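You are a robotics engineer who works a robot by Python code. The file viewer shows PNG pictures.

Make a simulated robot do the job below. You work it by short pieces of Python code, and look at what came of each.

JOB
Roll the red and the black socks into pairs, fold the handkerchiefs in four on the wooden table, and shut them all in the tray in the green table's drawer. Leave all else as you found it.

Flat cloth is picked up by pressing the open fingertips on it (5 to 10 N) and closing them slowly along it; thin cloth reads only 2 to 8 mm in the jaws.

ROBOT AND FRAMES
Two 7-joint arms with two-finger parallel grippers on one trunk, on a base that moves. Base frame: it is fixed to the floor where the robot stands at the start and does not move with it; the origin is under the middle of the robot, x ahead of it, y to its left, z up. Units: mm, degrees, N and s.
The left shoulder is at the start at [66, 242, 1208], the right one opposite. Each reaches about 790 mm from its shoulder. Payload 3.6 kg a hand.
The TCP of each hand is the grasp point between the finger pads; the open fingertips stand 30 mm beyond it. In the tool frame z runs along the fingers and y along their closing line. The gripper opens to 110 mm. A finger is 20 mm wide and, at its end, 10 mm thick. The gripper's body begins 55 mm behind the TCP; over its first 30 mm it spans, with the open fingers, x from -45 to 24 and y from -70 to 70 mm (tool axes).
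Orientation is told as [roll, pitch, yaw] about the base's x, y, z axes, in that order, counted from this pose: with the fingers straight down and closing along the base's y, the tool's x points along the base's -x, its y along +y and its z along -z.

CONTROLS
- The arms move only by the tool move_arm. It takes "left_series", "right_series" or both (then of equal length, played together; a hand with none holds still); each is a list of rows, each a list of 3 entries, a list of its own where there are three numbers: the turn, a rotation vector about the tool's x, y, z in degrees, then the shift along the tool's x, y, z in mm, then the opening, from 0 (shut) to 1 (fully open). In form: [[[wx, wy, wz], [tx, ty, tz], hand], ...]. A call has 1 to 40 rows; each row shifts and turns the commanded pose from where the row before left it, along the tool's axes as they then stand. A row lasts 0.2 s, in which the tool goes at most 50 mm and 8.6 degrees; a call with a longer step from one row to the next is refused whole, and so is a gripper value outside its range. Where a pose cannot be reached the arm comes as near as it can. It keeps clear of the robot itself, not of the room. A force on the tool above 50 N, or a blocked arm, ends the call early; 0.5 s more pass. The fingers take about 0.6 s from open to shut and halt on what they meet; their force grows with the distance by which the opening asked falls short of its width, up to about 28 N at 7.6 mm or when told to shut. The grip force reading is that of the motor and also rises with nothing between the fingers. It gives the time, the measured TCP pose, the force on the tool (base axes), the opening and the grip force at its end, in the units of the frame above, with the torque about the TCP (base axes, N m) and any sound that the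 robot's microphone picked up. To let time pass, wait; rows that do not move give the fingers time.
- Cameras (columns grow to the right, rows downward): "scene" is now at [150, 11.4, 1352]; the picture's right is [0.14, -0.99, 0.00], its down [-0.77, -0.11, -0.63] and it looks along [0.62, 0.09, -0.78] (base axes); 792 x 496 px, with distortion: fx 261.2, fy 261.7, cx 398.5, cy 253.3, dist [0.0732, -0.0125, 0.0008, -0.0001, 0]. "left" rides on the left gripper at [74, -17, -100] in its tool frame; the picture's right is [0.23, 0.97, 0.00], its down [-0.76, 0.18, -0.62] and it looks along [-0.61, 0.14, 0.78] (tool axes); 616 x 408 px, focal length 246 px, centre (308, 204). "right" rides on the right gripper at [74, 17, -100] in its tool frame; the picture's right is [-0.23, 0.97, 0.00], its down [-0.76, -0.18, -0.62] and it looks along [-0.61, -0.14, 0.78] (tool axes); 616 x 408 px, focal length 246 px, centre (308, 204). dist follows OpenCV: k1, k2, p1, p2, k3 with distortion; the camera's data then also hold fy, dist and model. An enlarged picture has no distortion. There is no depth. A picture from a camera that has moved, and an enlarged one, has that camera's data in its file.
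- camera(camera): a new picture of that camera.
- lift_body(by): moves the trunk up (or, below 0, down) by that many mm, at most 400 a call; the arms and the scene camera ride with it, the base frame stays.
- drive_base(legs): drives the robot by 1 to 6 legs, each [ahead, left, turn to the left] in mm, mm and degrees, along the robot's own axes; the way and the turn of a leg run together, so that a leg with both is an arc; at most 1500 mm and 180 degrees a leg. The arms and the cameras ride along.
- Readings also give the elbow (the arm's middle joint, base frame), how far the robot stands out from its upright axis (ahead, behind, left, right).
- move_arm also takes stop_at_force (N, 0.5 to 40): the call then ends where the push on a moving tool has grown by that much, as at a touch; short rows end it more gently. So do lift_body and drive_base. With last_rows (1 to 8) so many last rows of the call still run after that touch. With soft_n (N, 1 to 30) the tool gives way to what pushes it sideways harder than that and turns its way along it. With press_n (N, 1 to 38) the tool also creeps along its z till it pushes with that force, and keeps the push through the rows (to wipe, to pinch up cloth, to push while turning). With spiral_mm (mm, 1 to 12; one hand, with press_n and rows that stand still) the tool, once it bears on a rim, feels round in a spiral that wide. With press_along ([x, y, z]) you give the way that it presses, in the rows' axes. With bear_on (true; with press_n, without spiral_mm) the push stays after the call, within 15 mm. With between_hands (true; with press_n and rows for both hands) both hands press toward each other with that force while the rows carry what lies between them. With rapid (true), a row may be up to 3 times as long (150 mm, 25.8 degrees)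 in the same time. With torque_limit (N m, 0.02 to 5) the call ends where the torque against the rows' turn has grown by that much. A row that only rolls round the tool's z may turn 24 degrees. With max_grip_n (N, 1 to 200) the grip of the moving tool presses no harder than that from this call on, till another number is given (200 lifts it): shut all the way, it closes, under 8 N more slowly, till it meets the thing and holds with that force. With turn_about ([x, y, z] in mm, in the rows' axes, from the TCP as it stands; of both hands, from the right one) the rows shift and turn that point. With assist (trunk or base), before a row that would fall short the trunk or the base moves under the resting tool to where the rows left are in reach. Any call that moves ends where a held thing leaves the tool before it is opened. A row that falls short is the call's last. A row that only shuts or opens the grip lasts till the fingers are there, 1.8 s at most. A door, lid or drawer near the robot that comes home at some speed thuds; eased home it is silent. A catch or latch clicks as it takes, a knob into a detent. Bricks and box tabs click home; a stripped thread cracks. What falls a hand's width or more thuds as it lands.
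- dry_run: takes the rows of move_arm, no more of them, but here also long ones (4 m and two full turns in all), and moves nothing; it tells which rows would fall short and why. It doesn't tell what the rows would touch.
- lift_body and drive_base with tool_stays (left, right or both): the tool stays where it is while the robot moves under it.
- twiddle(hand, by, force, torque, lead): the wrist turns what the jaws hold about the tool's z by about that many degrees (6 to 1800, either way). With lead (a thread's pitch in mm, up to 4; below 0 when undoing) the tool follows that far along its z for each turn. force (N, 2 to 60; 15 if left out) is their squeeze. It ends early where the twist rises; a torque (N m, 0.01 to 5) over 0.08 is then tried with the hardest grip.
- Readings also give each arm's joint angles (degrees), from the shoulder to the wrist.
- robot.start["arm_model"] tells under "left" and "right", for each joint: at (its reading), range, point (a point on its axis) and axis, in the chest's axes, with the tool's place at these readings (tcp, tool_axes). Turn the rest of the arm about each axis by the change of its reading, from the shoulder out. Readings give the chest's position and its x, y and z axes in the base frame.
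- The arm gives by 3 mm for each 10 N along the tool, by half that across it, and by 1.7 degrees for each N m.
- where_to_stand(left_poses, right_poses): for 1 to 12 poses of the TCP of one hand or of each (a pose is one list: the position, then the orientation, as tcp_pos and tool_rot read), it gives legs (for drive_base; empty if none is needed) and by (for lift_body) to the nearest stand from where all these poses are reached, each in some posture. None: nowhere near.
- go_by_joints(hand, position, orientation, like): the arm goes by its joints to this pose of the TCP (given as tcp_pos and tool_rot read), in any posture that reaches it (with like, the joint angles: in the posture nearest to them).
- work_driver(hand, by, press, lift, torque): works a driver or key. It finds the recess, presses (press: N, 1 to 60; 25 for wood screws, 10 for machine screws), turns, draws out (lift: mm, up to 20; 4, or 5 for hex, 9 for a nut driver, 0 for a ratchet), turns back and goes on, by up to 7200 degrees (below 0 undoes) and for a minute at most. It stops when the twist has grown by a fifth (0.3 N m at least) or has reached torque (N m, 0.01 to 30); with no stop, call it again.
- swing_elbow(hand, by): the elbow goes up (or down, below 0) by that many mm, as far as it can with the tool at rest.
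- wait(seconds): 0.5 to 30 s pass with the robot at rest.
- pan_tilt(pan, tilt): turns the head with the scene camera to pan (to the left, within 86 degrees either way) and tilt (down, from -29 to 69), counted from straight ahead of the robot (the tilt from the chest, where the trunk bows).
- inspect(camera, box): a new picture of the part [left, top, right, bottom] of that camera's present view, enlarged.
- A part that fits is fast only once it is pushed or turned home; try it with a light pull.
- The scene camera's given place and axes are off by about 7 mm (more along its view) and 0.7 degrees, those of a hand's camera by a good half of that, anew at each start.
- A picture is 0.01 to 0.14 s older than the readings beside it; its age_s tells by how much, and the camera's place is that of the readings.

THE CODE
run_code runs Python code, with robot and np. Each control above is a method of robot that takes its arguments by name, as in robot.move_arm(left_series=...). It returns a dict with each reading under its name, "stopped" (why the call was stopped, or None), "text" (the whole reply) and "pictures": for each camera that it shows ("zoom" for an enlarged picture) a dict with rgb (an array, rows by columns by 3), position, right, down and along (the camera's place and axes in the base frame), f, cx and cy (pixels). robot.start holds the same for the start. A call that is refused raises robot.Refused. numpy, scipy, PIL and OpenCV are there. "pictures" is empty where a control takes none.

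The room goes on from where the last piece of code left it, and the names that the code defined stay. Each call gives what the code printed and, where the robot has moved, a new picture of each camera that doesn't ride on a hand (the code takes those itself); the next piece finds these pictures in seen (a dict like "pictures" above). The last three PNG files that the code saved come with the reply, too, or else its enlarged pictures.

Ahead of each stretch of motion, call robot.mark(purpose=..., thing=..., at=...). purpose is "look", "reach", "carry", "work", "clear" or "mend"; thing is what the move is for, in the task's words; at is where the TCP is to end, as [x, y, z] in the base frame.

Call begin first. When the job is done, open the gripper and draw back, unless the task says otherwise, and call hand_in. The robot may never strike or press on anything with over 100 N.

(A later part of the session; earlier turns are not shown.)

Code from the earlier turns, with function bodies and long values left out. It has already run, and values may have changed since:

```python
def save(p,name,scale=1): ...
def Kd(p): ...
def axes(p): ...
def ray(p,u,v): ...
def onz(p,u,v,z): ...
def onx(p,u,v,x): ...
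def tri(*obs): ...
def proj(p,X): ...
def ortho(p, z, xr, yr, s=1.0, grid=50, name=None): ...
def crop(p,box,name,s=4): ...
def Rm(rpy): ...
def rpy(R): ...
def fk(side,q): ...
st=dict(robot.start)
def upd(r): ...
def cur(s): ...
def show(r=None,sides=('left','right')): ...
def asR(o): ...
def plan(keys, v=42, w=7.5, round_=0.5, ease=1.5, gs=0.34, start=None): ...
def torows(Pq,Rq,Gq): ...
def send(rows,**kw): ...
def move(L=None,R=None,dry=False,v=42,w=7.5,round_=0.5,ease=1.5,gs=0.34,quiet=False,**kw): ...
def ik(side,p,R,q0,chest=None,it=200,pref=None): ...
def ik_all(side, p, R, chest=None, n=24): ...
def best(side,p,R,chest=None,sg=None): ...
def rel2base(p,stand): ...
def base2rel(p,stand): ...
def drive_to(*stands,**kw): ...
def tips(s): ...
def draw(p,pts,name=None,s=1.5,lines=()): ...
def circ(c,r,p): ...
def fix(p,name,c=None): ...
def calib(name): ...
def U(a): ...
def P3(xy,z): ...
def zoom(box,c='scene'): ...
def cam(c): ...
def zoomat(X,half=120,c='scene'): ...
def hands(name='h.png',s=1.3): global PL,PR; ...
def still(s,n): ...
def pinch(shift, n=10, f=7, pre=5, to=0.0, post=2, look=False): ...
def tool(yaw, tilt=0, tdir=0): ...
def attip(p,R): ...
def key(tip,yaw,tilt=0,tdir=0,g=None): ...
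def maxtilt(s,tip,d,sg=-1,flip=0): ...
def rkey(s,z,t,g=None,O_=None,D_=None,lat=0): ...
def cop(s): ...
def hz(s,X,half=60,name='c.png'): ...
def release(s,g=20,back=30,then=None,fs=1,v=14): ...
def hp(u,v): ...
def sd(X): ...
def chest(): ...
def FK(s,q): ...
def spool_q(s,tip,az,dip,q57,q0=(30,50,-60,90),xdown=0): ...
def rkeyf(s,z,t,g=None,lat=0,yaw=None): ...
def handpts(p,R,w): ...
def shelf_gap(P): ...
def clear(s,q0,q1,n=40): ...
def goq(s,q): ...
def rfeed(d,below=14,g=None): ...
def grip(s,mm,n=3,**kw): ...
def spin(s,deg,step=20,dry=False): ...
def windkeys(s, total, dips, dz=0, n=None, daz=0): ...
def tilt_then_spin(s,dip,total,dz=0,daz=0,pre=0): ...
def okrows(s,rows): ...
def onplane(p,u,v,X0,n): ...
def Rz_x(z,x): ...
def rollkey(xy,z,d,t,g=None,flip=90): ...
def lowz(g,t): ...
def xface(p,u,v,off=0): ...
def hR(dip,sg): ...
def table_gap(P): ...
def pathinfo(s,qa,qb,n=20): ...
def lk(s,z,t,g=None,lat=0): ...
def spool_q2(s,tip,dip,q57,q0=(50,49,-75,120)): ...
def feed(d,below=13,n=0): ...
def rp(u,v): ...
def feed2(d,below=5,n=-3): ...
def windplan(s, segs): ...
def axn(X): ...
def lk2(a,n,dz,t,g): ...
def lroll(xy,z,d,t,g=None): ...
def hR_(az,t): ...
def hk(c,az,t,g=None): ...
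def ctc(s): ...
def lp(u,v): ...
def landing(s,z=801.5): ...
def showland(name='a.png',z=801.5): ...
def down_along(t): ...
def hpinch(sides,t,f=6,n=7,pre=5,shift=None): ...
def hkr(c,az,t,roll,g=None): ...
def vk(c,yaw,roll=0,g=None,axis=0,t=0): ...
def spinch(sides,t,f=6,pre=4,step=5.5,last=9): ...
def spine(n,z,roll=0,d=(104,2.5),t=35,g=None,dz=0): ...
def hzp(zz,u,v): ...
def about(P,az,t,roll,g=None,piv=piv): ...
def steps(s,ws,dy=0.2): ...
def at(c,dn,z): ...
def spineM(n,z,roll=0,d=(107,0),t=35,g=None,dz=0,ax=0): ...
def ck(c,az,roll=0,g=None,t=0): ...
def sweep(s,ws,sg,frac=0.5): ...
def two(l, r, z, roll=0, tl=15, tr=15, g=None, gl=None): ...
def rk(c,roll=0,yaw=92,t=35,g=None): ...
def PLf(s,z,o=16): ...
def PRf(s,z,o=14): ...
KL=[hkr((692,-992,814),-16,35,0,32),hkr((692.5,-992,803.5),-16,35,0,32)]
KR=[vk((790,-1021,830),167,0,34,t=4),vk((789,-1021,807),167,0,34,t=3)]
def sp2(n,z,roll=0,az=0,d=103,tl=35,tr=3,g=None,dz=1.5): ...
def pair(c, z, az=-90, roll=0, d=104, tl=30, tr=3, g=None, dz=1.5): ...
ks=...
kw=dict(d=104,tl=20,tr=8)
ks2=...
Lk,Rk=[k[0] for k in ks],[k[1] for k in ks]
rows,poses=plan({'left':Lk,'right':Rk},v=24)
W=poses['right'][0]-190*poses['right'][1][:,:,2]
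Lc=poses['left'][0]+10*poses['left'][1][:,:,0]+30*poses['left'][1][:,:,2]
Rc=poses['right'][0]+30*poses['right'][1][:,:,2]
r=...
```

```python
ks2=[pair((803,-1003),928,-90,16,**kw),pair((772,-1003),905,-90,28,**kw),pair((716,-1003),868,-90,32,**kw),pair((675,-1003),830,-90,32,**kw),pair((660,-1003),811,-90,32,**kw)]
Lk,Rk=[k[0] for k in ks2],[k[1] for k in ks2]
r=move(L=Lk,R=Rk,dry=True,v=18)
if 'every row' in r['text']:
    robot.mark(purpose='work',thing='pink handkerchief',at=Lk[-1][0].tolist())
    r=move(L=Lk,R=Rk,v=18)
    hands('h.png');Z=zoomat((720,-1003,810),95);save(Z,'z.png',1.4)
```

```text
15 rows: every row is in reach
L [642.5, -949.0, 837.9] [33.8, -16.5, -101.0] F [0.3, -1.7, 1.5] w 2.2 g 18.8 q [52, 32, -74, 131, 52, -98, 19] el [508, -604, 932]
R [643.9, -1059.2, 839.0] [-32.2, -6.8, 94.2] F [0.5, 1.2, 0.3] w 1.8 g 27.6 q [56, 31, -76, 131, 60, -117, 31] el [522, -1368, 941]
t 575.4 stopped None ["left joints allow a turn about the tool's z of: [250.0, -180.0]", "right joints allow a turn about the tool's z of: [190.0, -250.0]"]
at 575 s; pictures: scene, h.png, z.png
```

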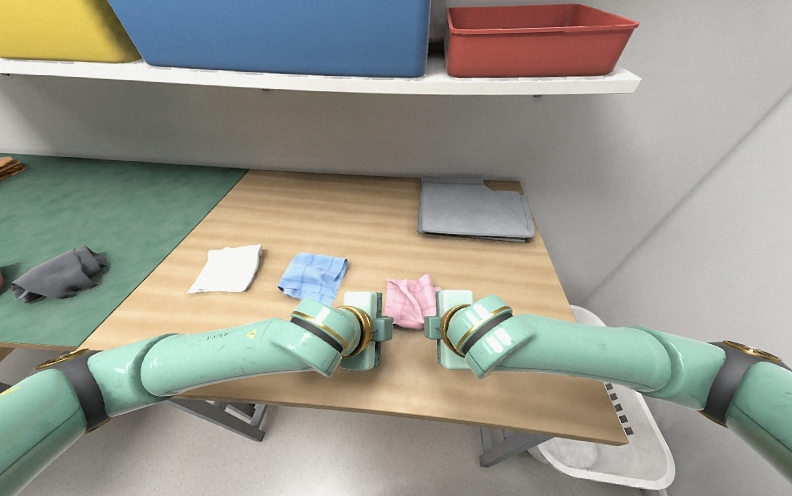

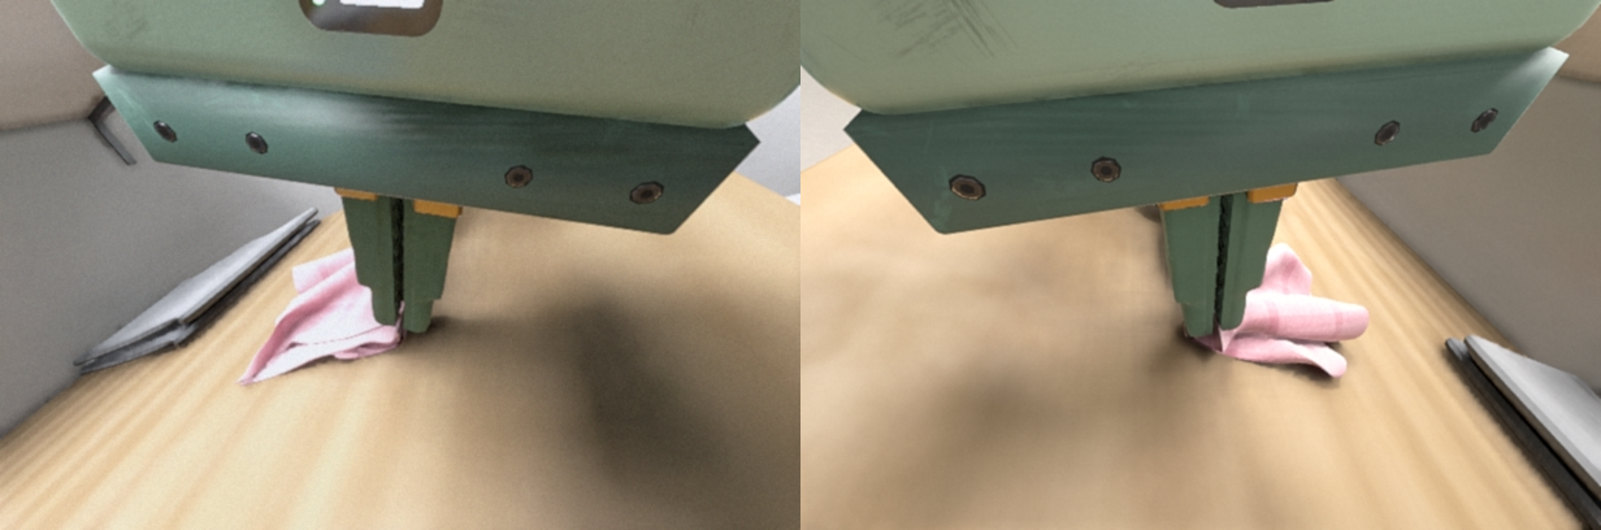

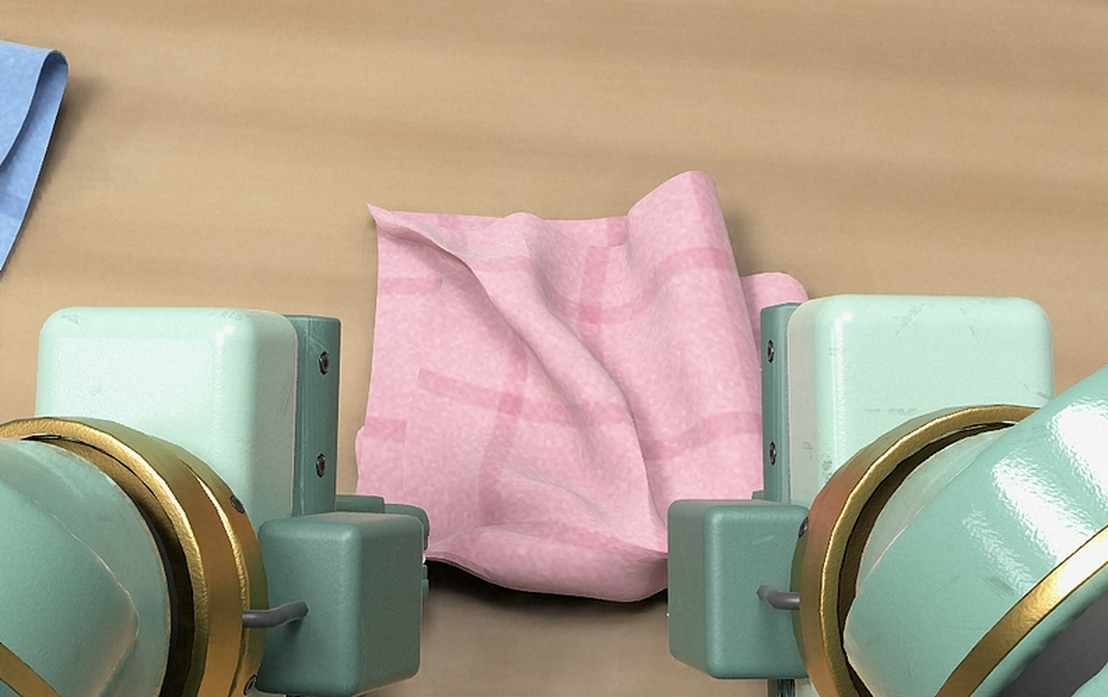

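```python
Zl=hz('left',(712,-955,806),55,'l.png');Zr=hz('right',(712,-1058,808),55,'r.png')
ortho(Z,805,(630,820),(-1100,-910),s=4,grid=20,name='o2.png')
```

```text
at 575 s; pictures: l.png, r.png, o2.png
```

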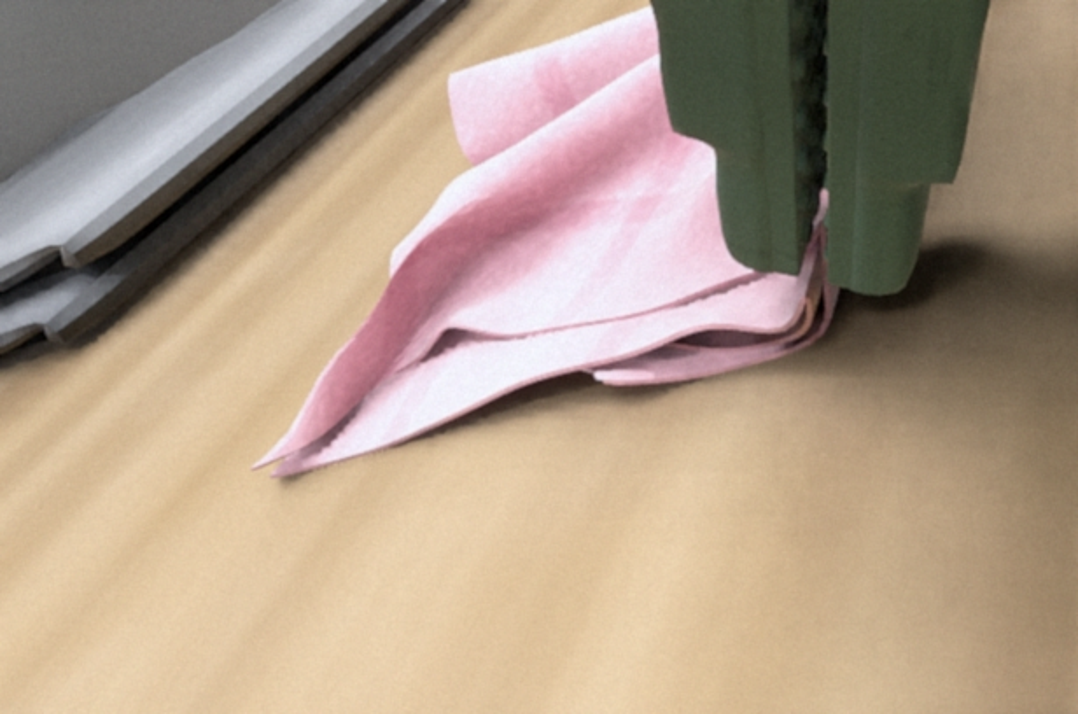

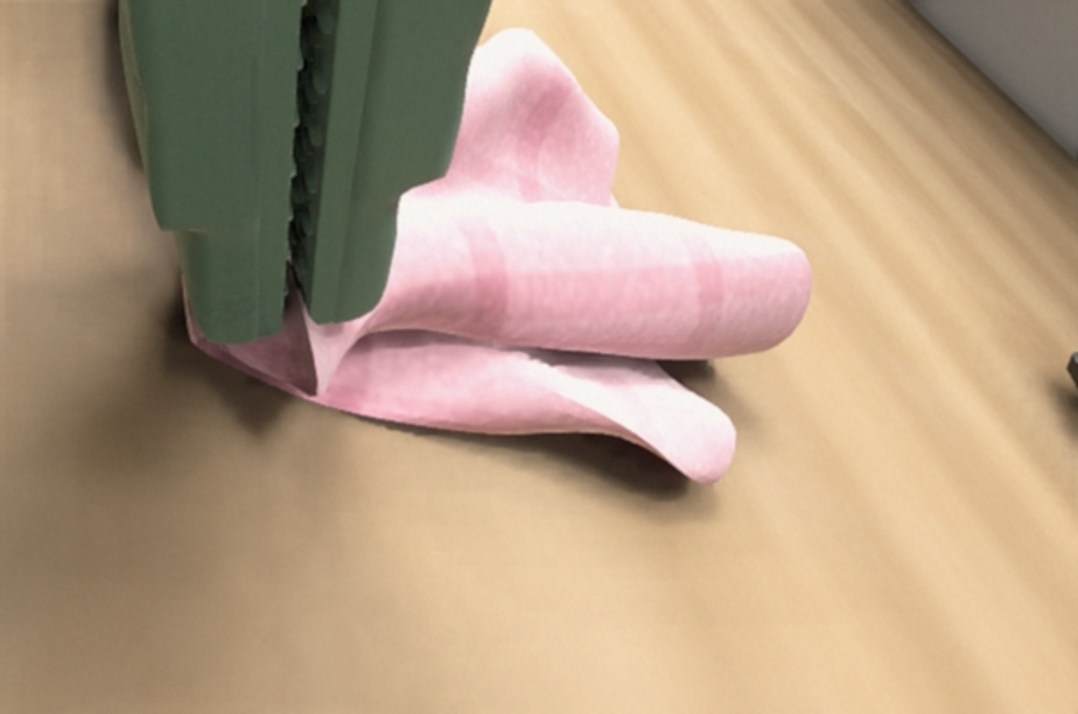

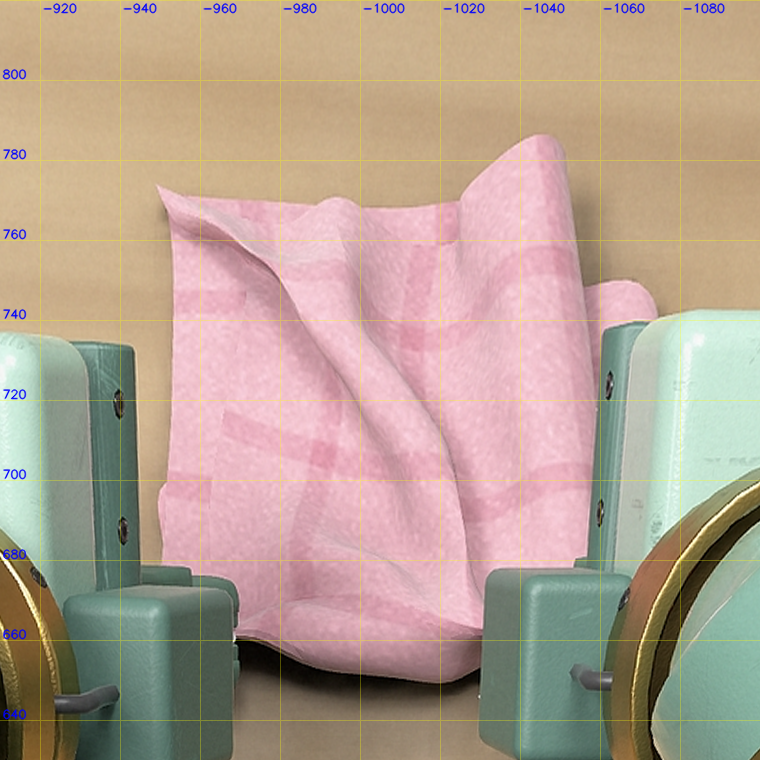

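```python
ks=[pair((672,-1003),845,-90,30,**kw),pair((715,-1003),905,-90,22,**kw),pair((770,-1003),940,-90,16,**kw),pair((830,-1003),935,-90,16,**kw)]
Lk,Rk=[k[0] for k in ks],[k[1] for k in ks]
r=move(L=Lk,R=Rk,dry=True,v=28)
if 'every row' in r['text']:
    robot.mark(purpose='mend',thing='pink handkerchief',at=Lk[-1][0].tolist())
    r=move(L=Lk,R=Rk,v=28)
    Zl=hz('left',(832,-960,865),70,'l.png');Zr=hz('right',(832,-1050,865),70,'r.png');Z=zoomat((830,-1003,875),85);save(Z,'z.png',1.2)
```

```text
11 rows: every row is in reach
L [822.0, -949.9, 964.7] [16.9, -19.1, -95.5] F [-0.4, -1.3, -0.4] w 2.0 g 18.4 q [80, 19, -59, 87, 98, -105, -2] el [606, -669, 1041]
R [823.2, -1059.1, 965.0] [-16.0, -7.5, 92.1] F [0.2, 1.1, 0.2] w 1.8 g 28.2 q [80, 17, -57, 87, 99, -122, 7] el [609, -1300, 1041]
t 578.1 stopped None ["left joints allow a turn about the tool's z of: [170.0, -170.0]", "right joints allow a turn about the tool's z of: [170.0, -180.0]"]
at 580 s; pictures: scene, l.png, r.png, z.png
```

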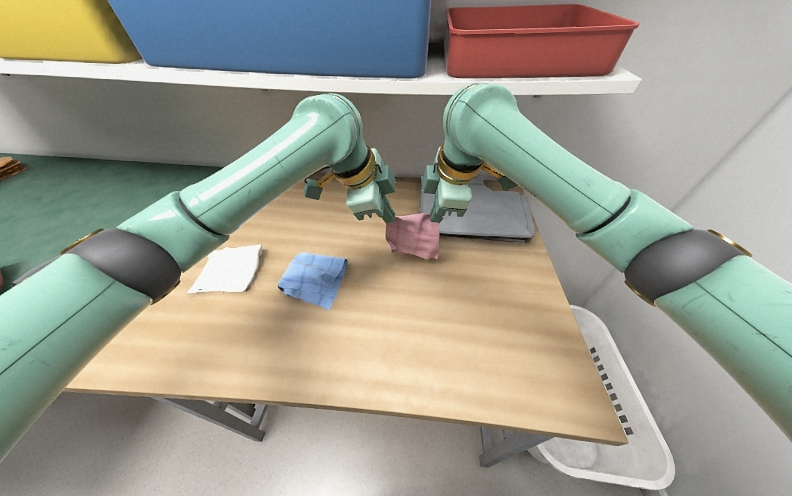

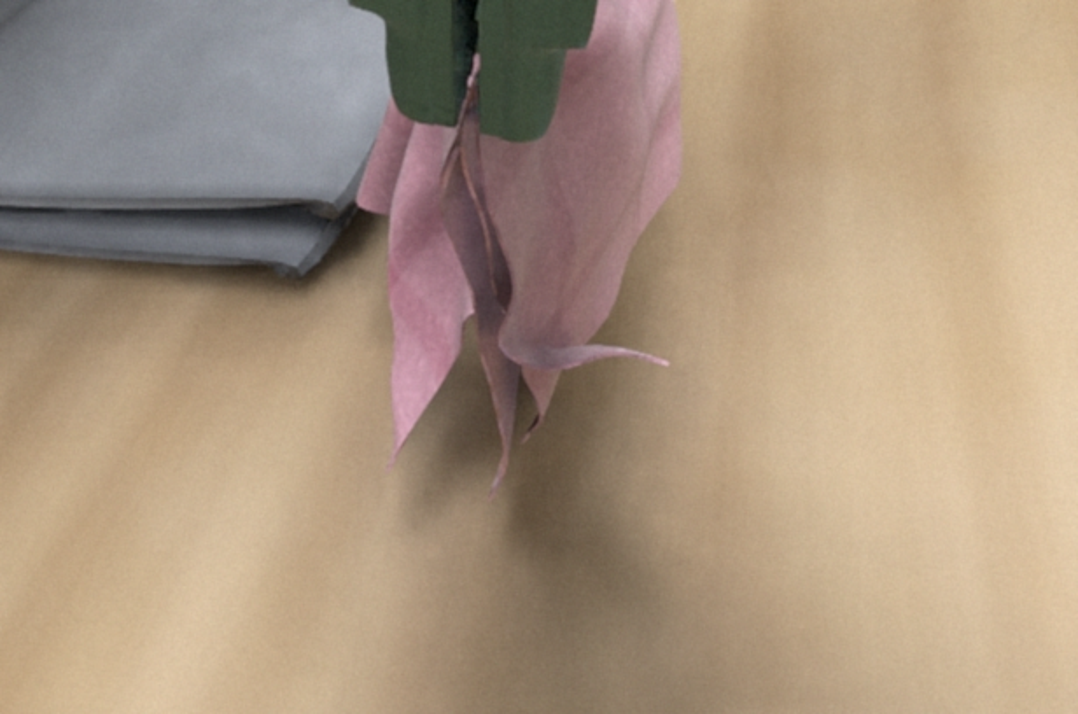

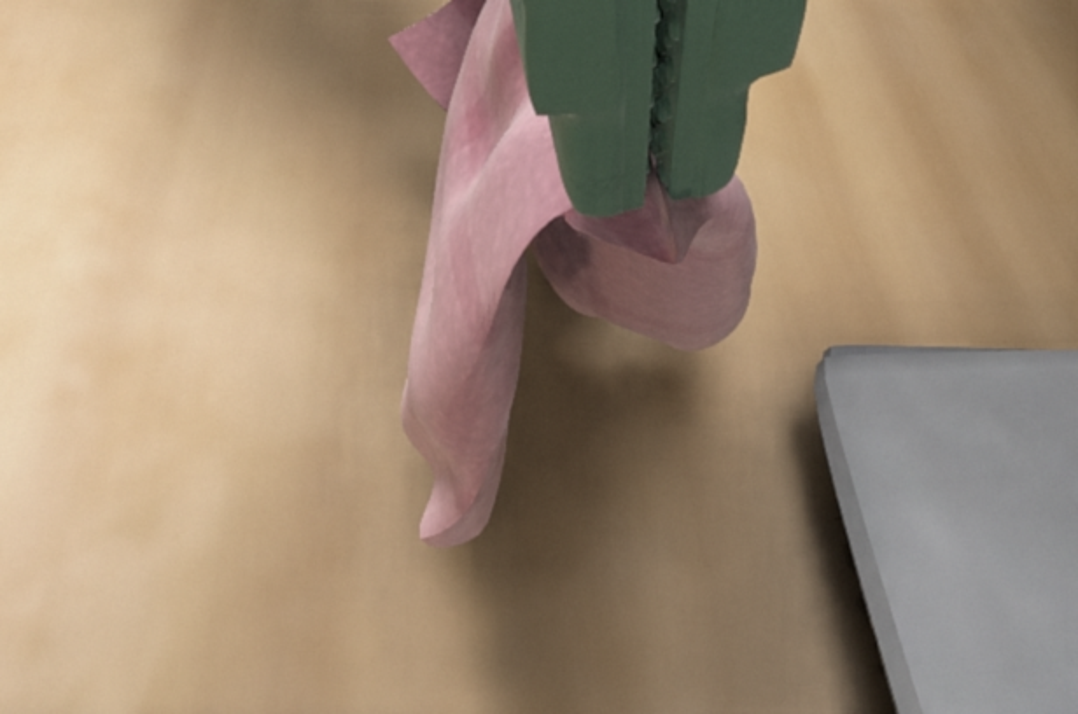

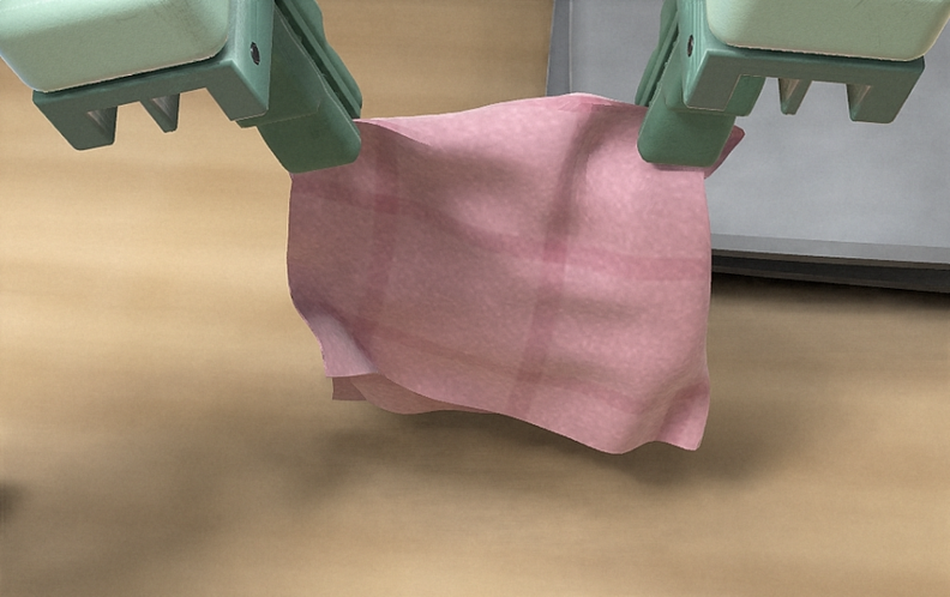

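```python
ks=[pair((640,-1003),948,-90,-8,**kw),pair((490,-1003),938,-90,-22,**kw),pair((472,-1003),872,-90,-26,**kw)]
ks2=[pair((520,-1003),858,-90,-28,**kw),pair((585,-1003),830,-90,-30,**kw),pair((650,-1003),816,-90,-30,**kw),pair((690,-1003),812,-90,-30,**kw)]
Lk,Rk=[k[0] for k in ks],[k[1] for k in ks]
print(st['stands out'])
r=move(L=Lk+[k[0] for k in ks2],R=Rk+[k[1] for k in ks2],dry=True,v=30)
if 'every row' in r['text']:
    robot.mark(purpose='work',thing='pink handkerchief',at=Lk[-1][0].tolist())
    r=move(L=Lk,R=Rk,v=[40,36,22],round_=0.35)
    hands('h.png')
```

```text
[630.0, 330.0, 390.0, 390.0]
23 rows: every row is in reach
L [485.3, -949.8, 900.7] [-27.4, -17.8, -81.2] F [-0.4, -1.6, -0.7] w 2.0 g 18.3 q [68, 32, -74, 134, 122, -101, 42] el [556, -605, 990]
R [484.7, -1059.1, 900.3] [26.2, -7.4, 86.6] F [0.6, 1.8, 0.0] w 1.8 g 27.9 q [73, 31, -76, 133, 132, -113, 48] el [569, -1369, 1008]
t 582.9 stopped None ["left joints allow a turn about the tool's z of: [250.0, -200.0]", "right joints allow a turn about the tool's z of: [200.0, -250.0]"]
at 583 s; pictures: scene, h.png
```

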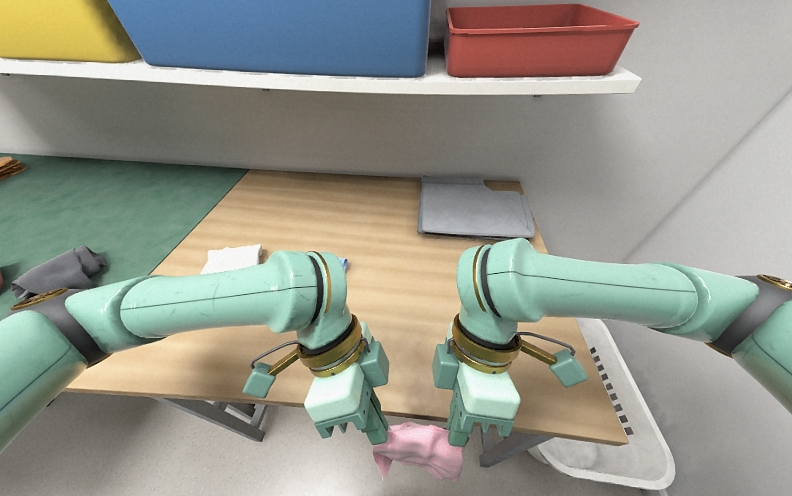

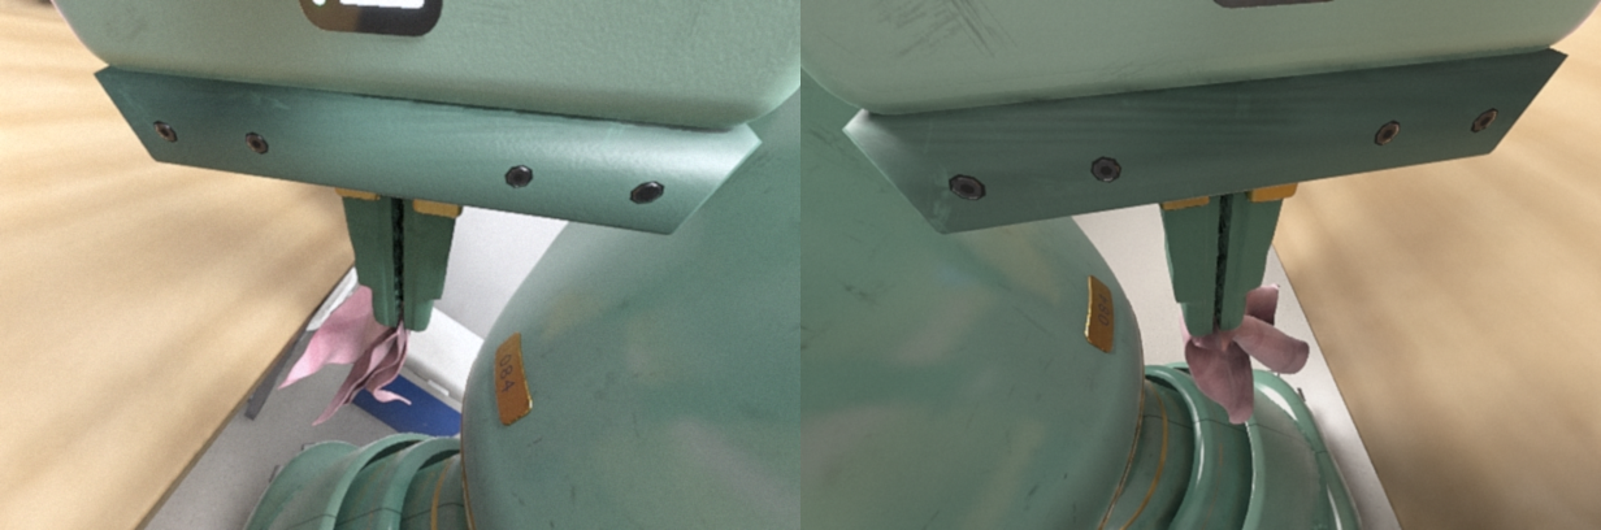

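```python
ks2=[pair((500,-1003),850,-90,-28,**kw),pair((548,-1003),826,-90,-30,**kw),pair((620,-1003),816,-90,-30,**kw),pair((690,-1003),812,-90,-30,**kw)]
Lk,Rk=[k[0] for k in ks2],[k[1] for k in ks2]
robot.mark(purpose='work',thing='pink handkerchief',at=Lk[-1][0].tolist())
r=move(L=Lk,R=Rk,v=20)
Zl=hz('left',(635,-958,806),60,'l.png');Zr=hz('right',(635,-1056,808),60,'r.png')
Z=zoomat((635,-1003,808),95);ortho(Z,805,(540,730),(-1100,-910),s=4,grid=20,name='o2.png')
```

```text
L [707.0, -950.4, 839.3] [-31.9, -17.5, -79.6] F [-0.4, -0.7, -0.3] w 2.0 g 18.6 q [73, 17, -70, 73, 135, -114, 5] el [592, -680, 1000]
R [704.7, -1059.7, 839.3] [30.0, -6.8, 86.1] F [0.8, 0.7, 0.2] w 1.8 g 27.7 q [75, 17, -72, 73, 138, -128, 13] el [598, -1295, 1011]
t 586.5 stopped None ["left joints allow a turn about the tool's z of: [210.0, -190.0]", "right joints allow a turn about the tool's z of: [190.0, -210.0]"]
at 587 s; pictures: scene, l.png, r.png, o2.png
```

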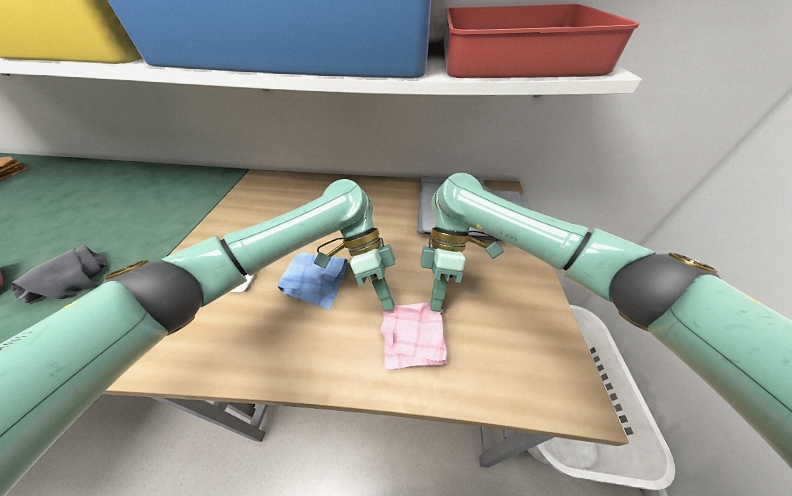

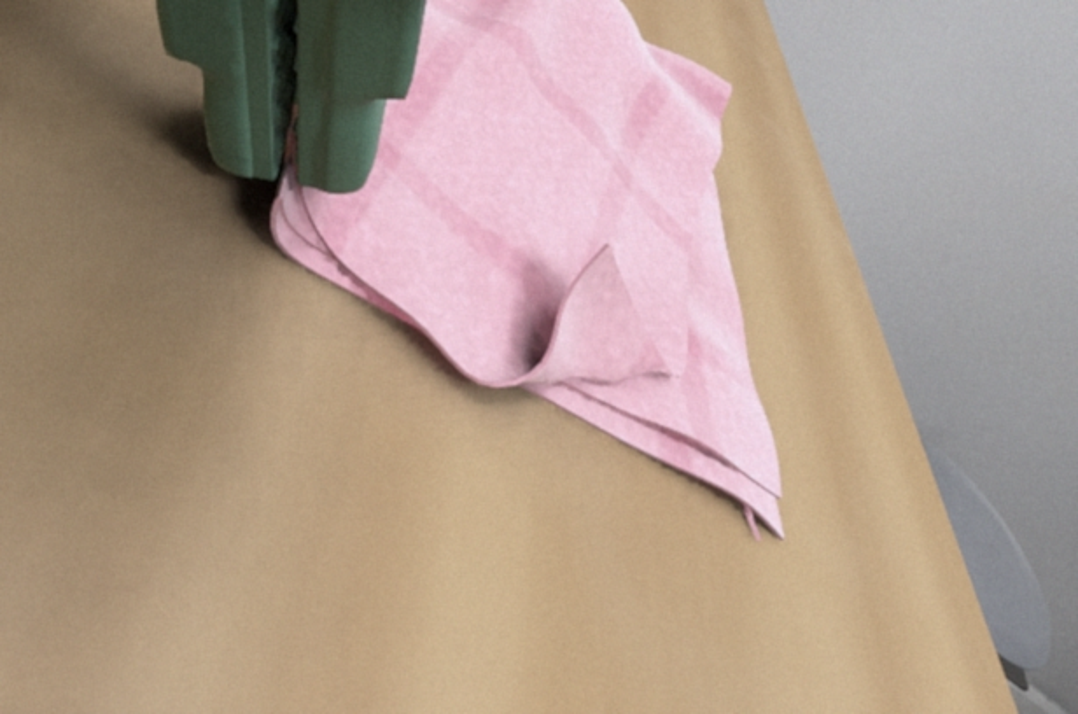

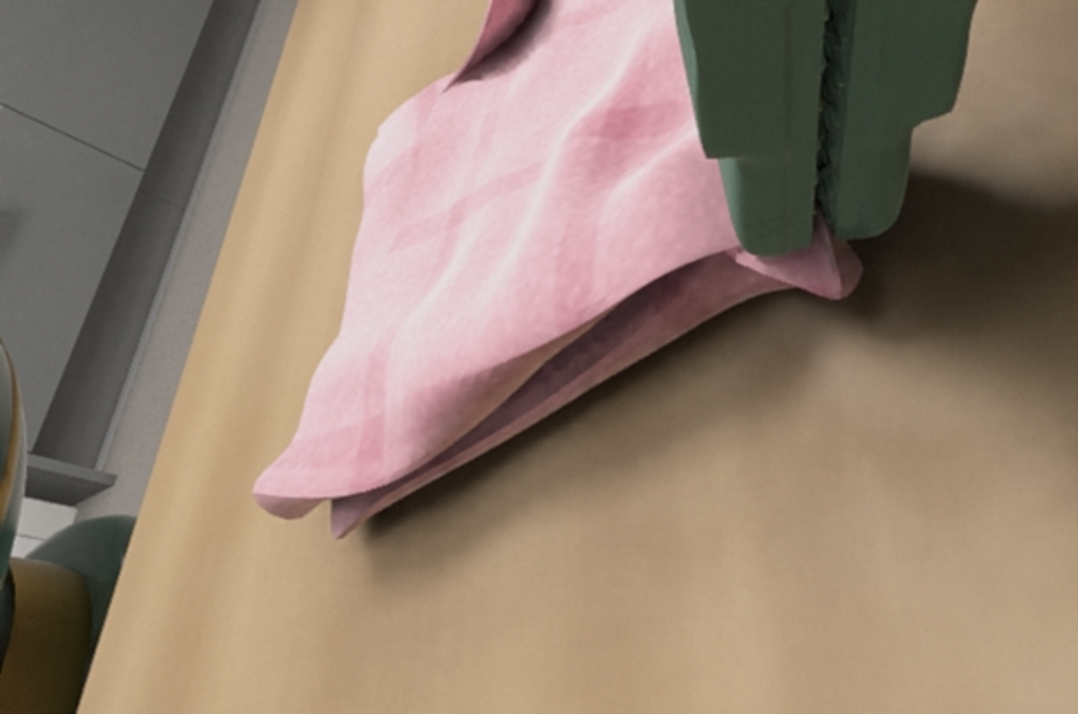

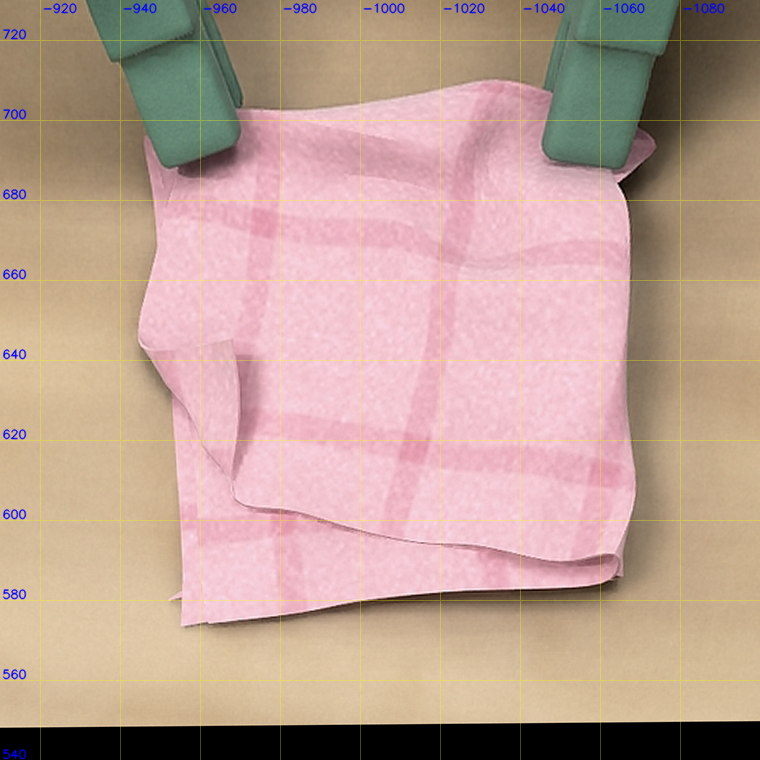

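```python
robot.mark(purpose='clear',thing='pink handkerchief',at=[705,-945,865])
r=send({'left':[[[0,0,0],[0,-3.5,0],9/110],[[0,0,0],[0,-3.5,0],16/110]]})
KL=[hkr((699,-946,826),-90,20,-30,16),hkr((692,-946,850),-90,16,-20,12),vk((650,-982,852),-75,0,0,t=14),vk((640,-989,830),-66,0,0,t=12),vk((638,-986,811),-62,0,0,t=8),vk((617,-947,809),-62,0,0,t=5)]
r=move(L=KL,dry=True,v=[12,20,30,20,14,10])
if 'every row' in r['text']:
    robot.mark(purpose='mend',thing='pink handkerchief',at=KL[-1][0].tolist())
    r=move(L=KL,v=[12,20,30,20,14,10],round_=0.35)
    Zl=hz('left',(620,-950,806),50,'l.png')
    Z=zoomat((635,-1003,808),95);ortho(Z,805,(540,730),(-1100,-910),s=4,grid=20,name='o2.png')
```

```text
15 rows: every row is in reach
L [615.4, -944.6, 838.5] [0.2, -5.0, -61.9] F [0.0, -0.1, -0.5] w 0.0 g 21.1 q [77, 25, -86, 118, 100, -110, 65] el [588, -642, 1017]
t 590.9 stopped None ["left joints allow a turn about the tool's z of: [240.0, -110.0]"]
at 591 s; pictures: scene, l.png, o2.png
```

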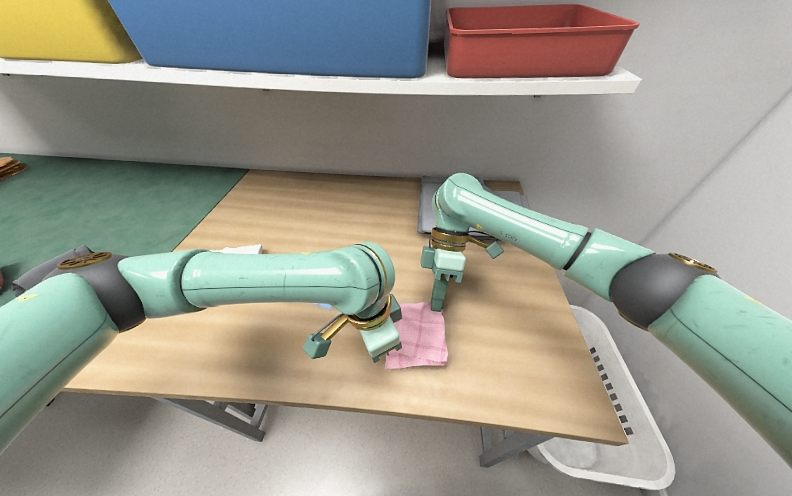

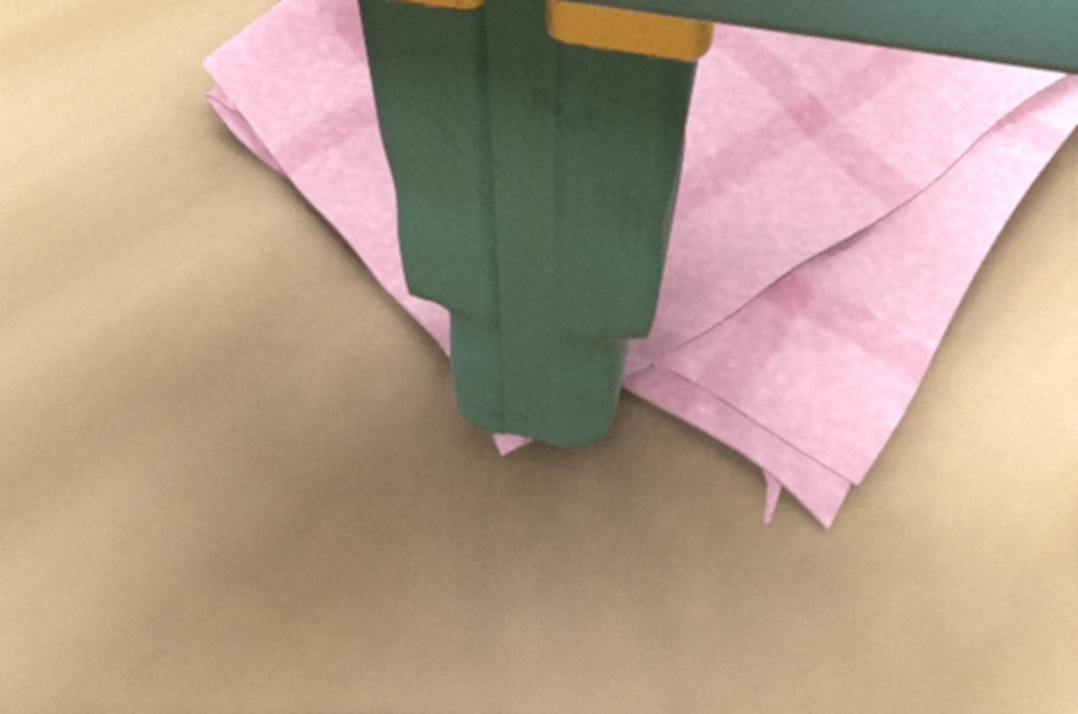

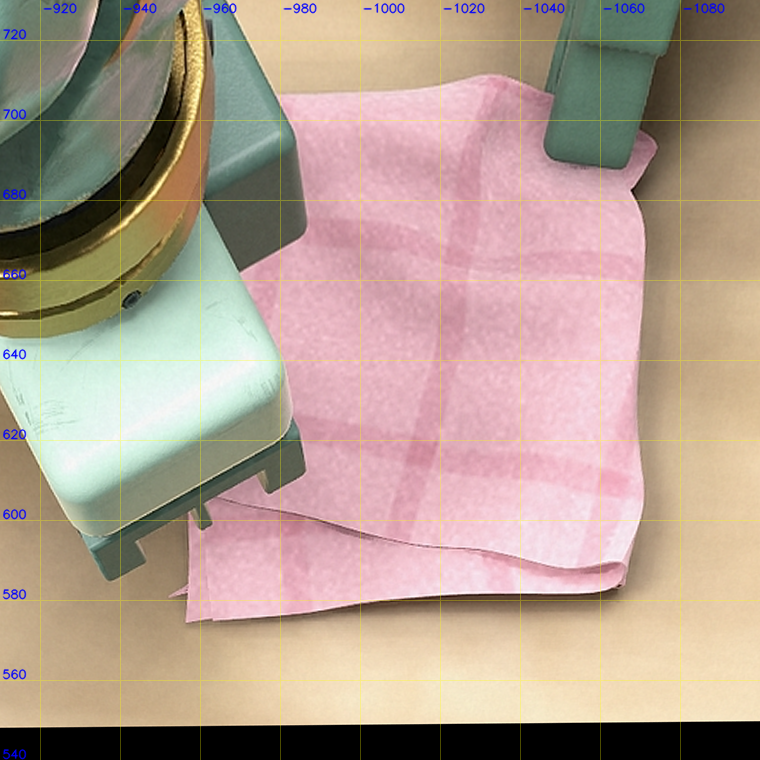

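```python
KL=[vk((618,-951,804),-62,0,0,t=1)]
robot.mark(purpose='mend',thing='pink handkerchief',at=[602,-954,833])
move(L=KL,v=8,quiet=True)
p0,R0=cur('left');dv=R0.T@np.array([-16,-3,0.])/4
r=send({'left':still('left',3)+[[[0,0,0],[float(dv[0]),float(dv[1]),0],0]]*4+still('left',1)},press_n=3);show(r,('left',))
Zl=hz('left',(620,-950,806),70,'l.png')
Z=zoomat((635,-1003,808),95);ortho(Z,805,(540,730),(-1100,-910),s=4,grid=20,name='o2.png')
```

```text
L [601.7, -954.0, 833.8] [0.1, -1.2, -62.3] F [1.2, 0.1, 3.9] w 0.0 g 21.2 q [79, 21, -89, 117, 104, -112, 69] el [597, -661, 1022]
t 593.6 stopped None ["left joints allow a turn about the tool's z of: [260.0, -100.0]"]
at 594 s; pictures: scene, l.png, o2.png
```

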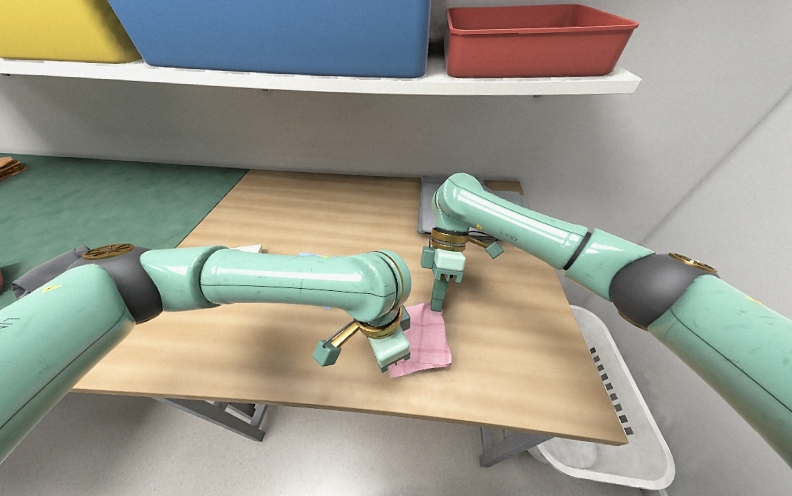

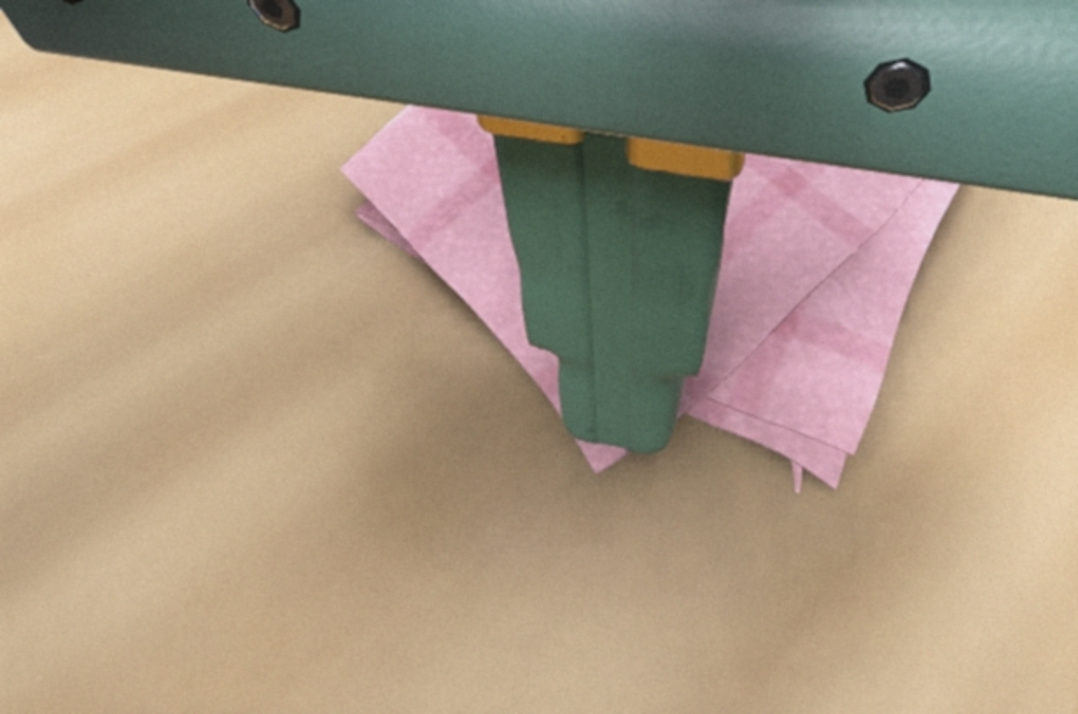

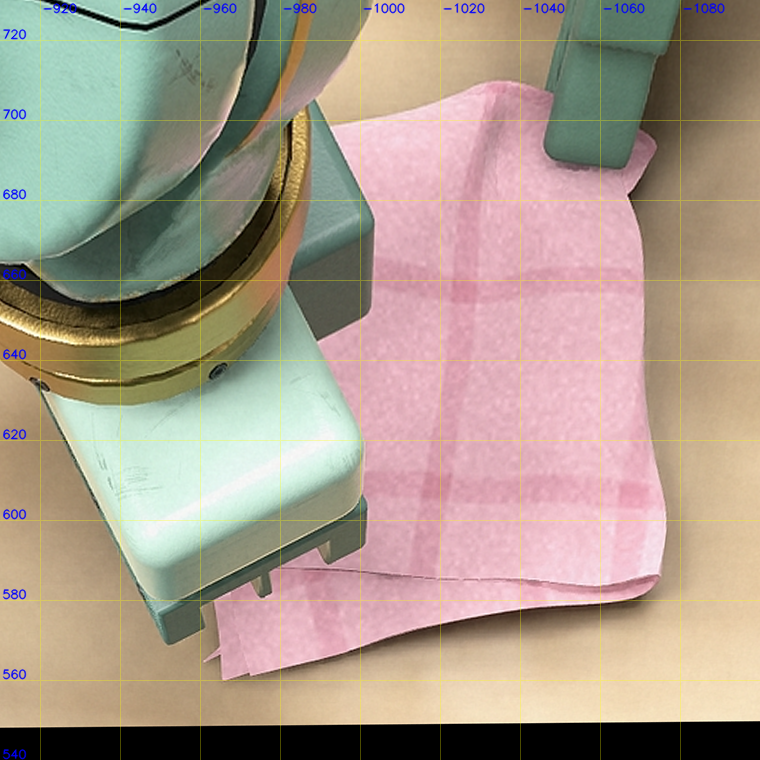

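```python
robot.mark(purpose='clear',thing='pink handkerchief',at=[700,-1075,880])
r=send({'right':[[[0,0,0],[0,3.5,0],9/110],[[0,0,0],[0,3.5,0],16/110]]})
KL=[vk((602,-954,822),-62,0,4,t=2),vk((640,-940,850),-72,0,20,t=10),vk((684,-935,852),-90,0,32,t=22)]
KR=[vk((699,-1058,826),90,30,16,axis=90,t=8),vk((700,-1064,850),90,18,24,axis=90,t=12),vk((692,-1078,854),90,0,32,t=18)]
print(KR[0][1][:,2],cur('right')[1][:,2])
r=move(L=KL,R=KR,dry=True,v=[14,26,26])
if 'every row' in r['text']:
    r=move(L=KL,R=KR,v=[14,26,26],round_=0.4)
    Zl=hz('left',(630,-960,806),70,'l.png');Zr=hz('right',(640,-1060,806),70,'r.png')
    Z=zoomat((635,-1003,808),95);ortho(Z,805,(540,730),(-1100,-910),s=4,grid=20,name='o2.png')
```

```text
[-0.5  0.1 -0.9] [-0.5  0.1 -0.9]
8 rows: every row is in reach
L [683.9, -922.9, 879.2] [0.1, -22.1, -90.0] F [0.0, -0.3, -0.4] w 31.0 g 0.1 q [70, 34, -66, 111, 105, -99, 10] el [558, -596, 1002]
R [691.3, -1087.3, 883.3] [-0.1, -18.0, 90.0] F [0.5, 0.0, 0.2] w 31.8 g 0.0 q [64, 34, -57, 111, 109, -113, 12] el [546, -1384, 984]
t 596.4 stopped None ["left joints allow a turn about the tool's z of: [190.0, -170.0]", "right joints allow a turn about the tool's z of: [170.0, -200.0]"]
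at 596 s; pictures: scene, l.png, r.png, o2.png
```

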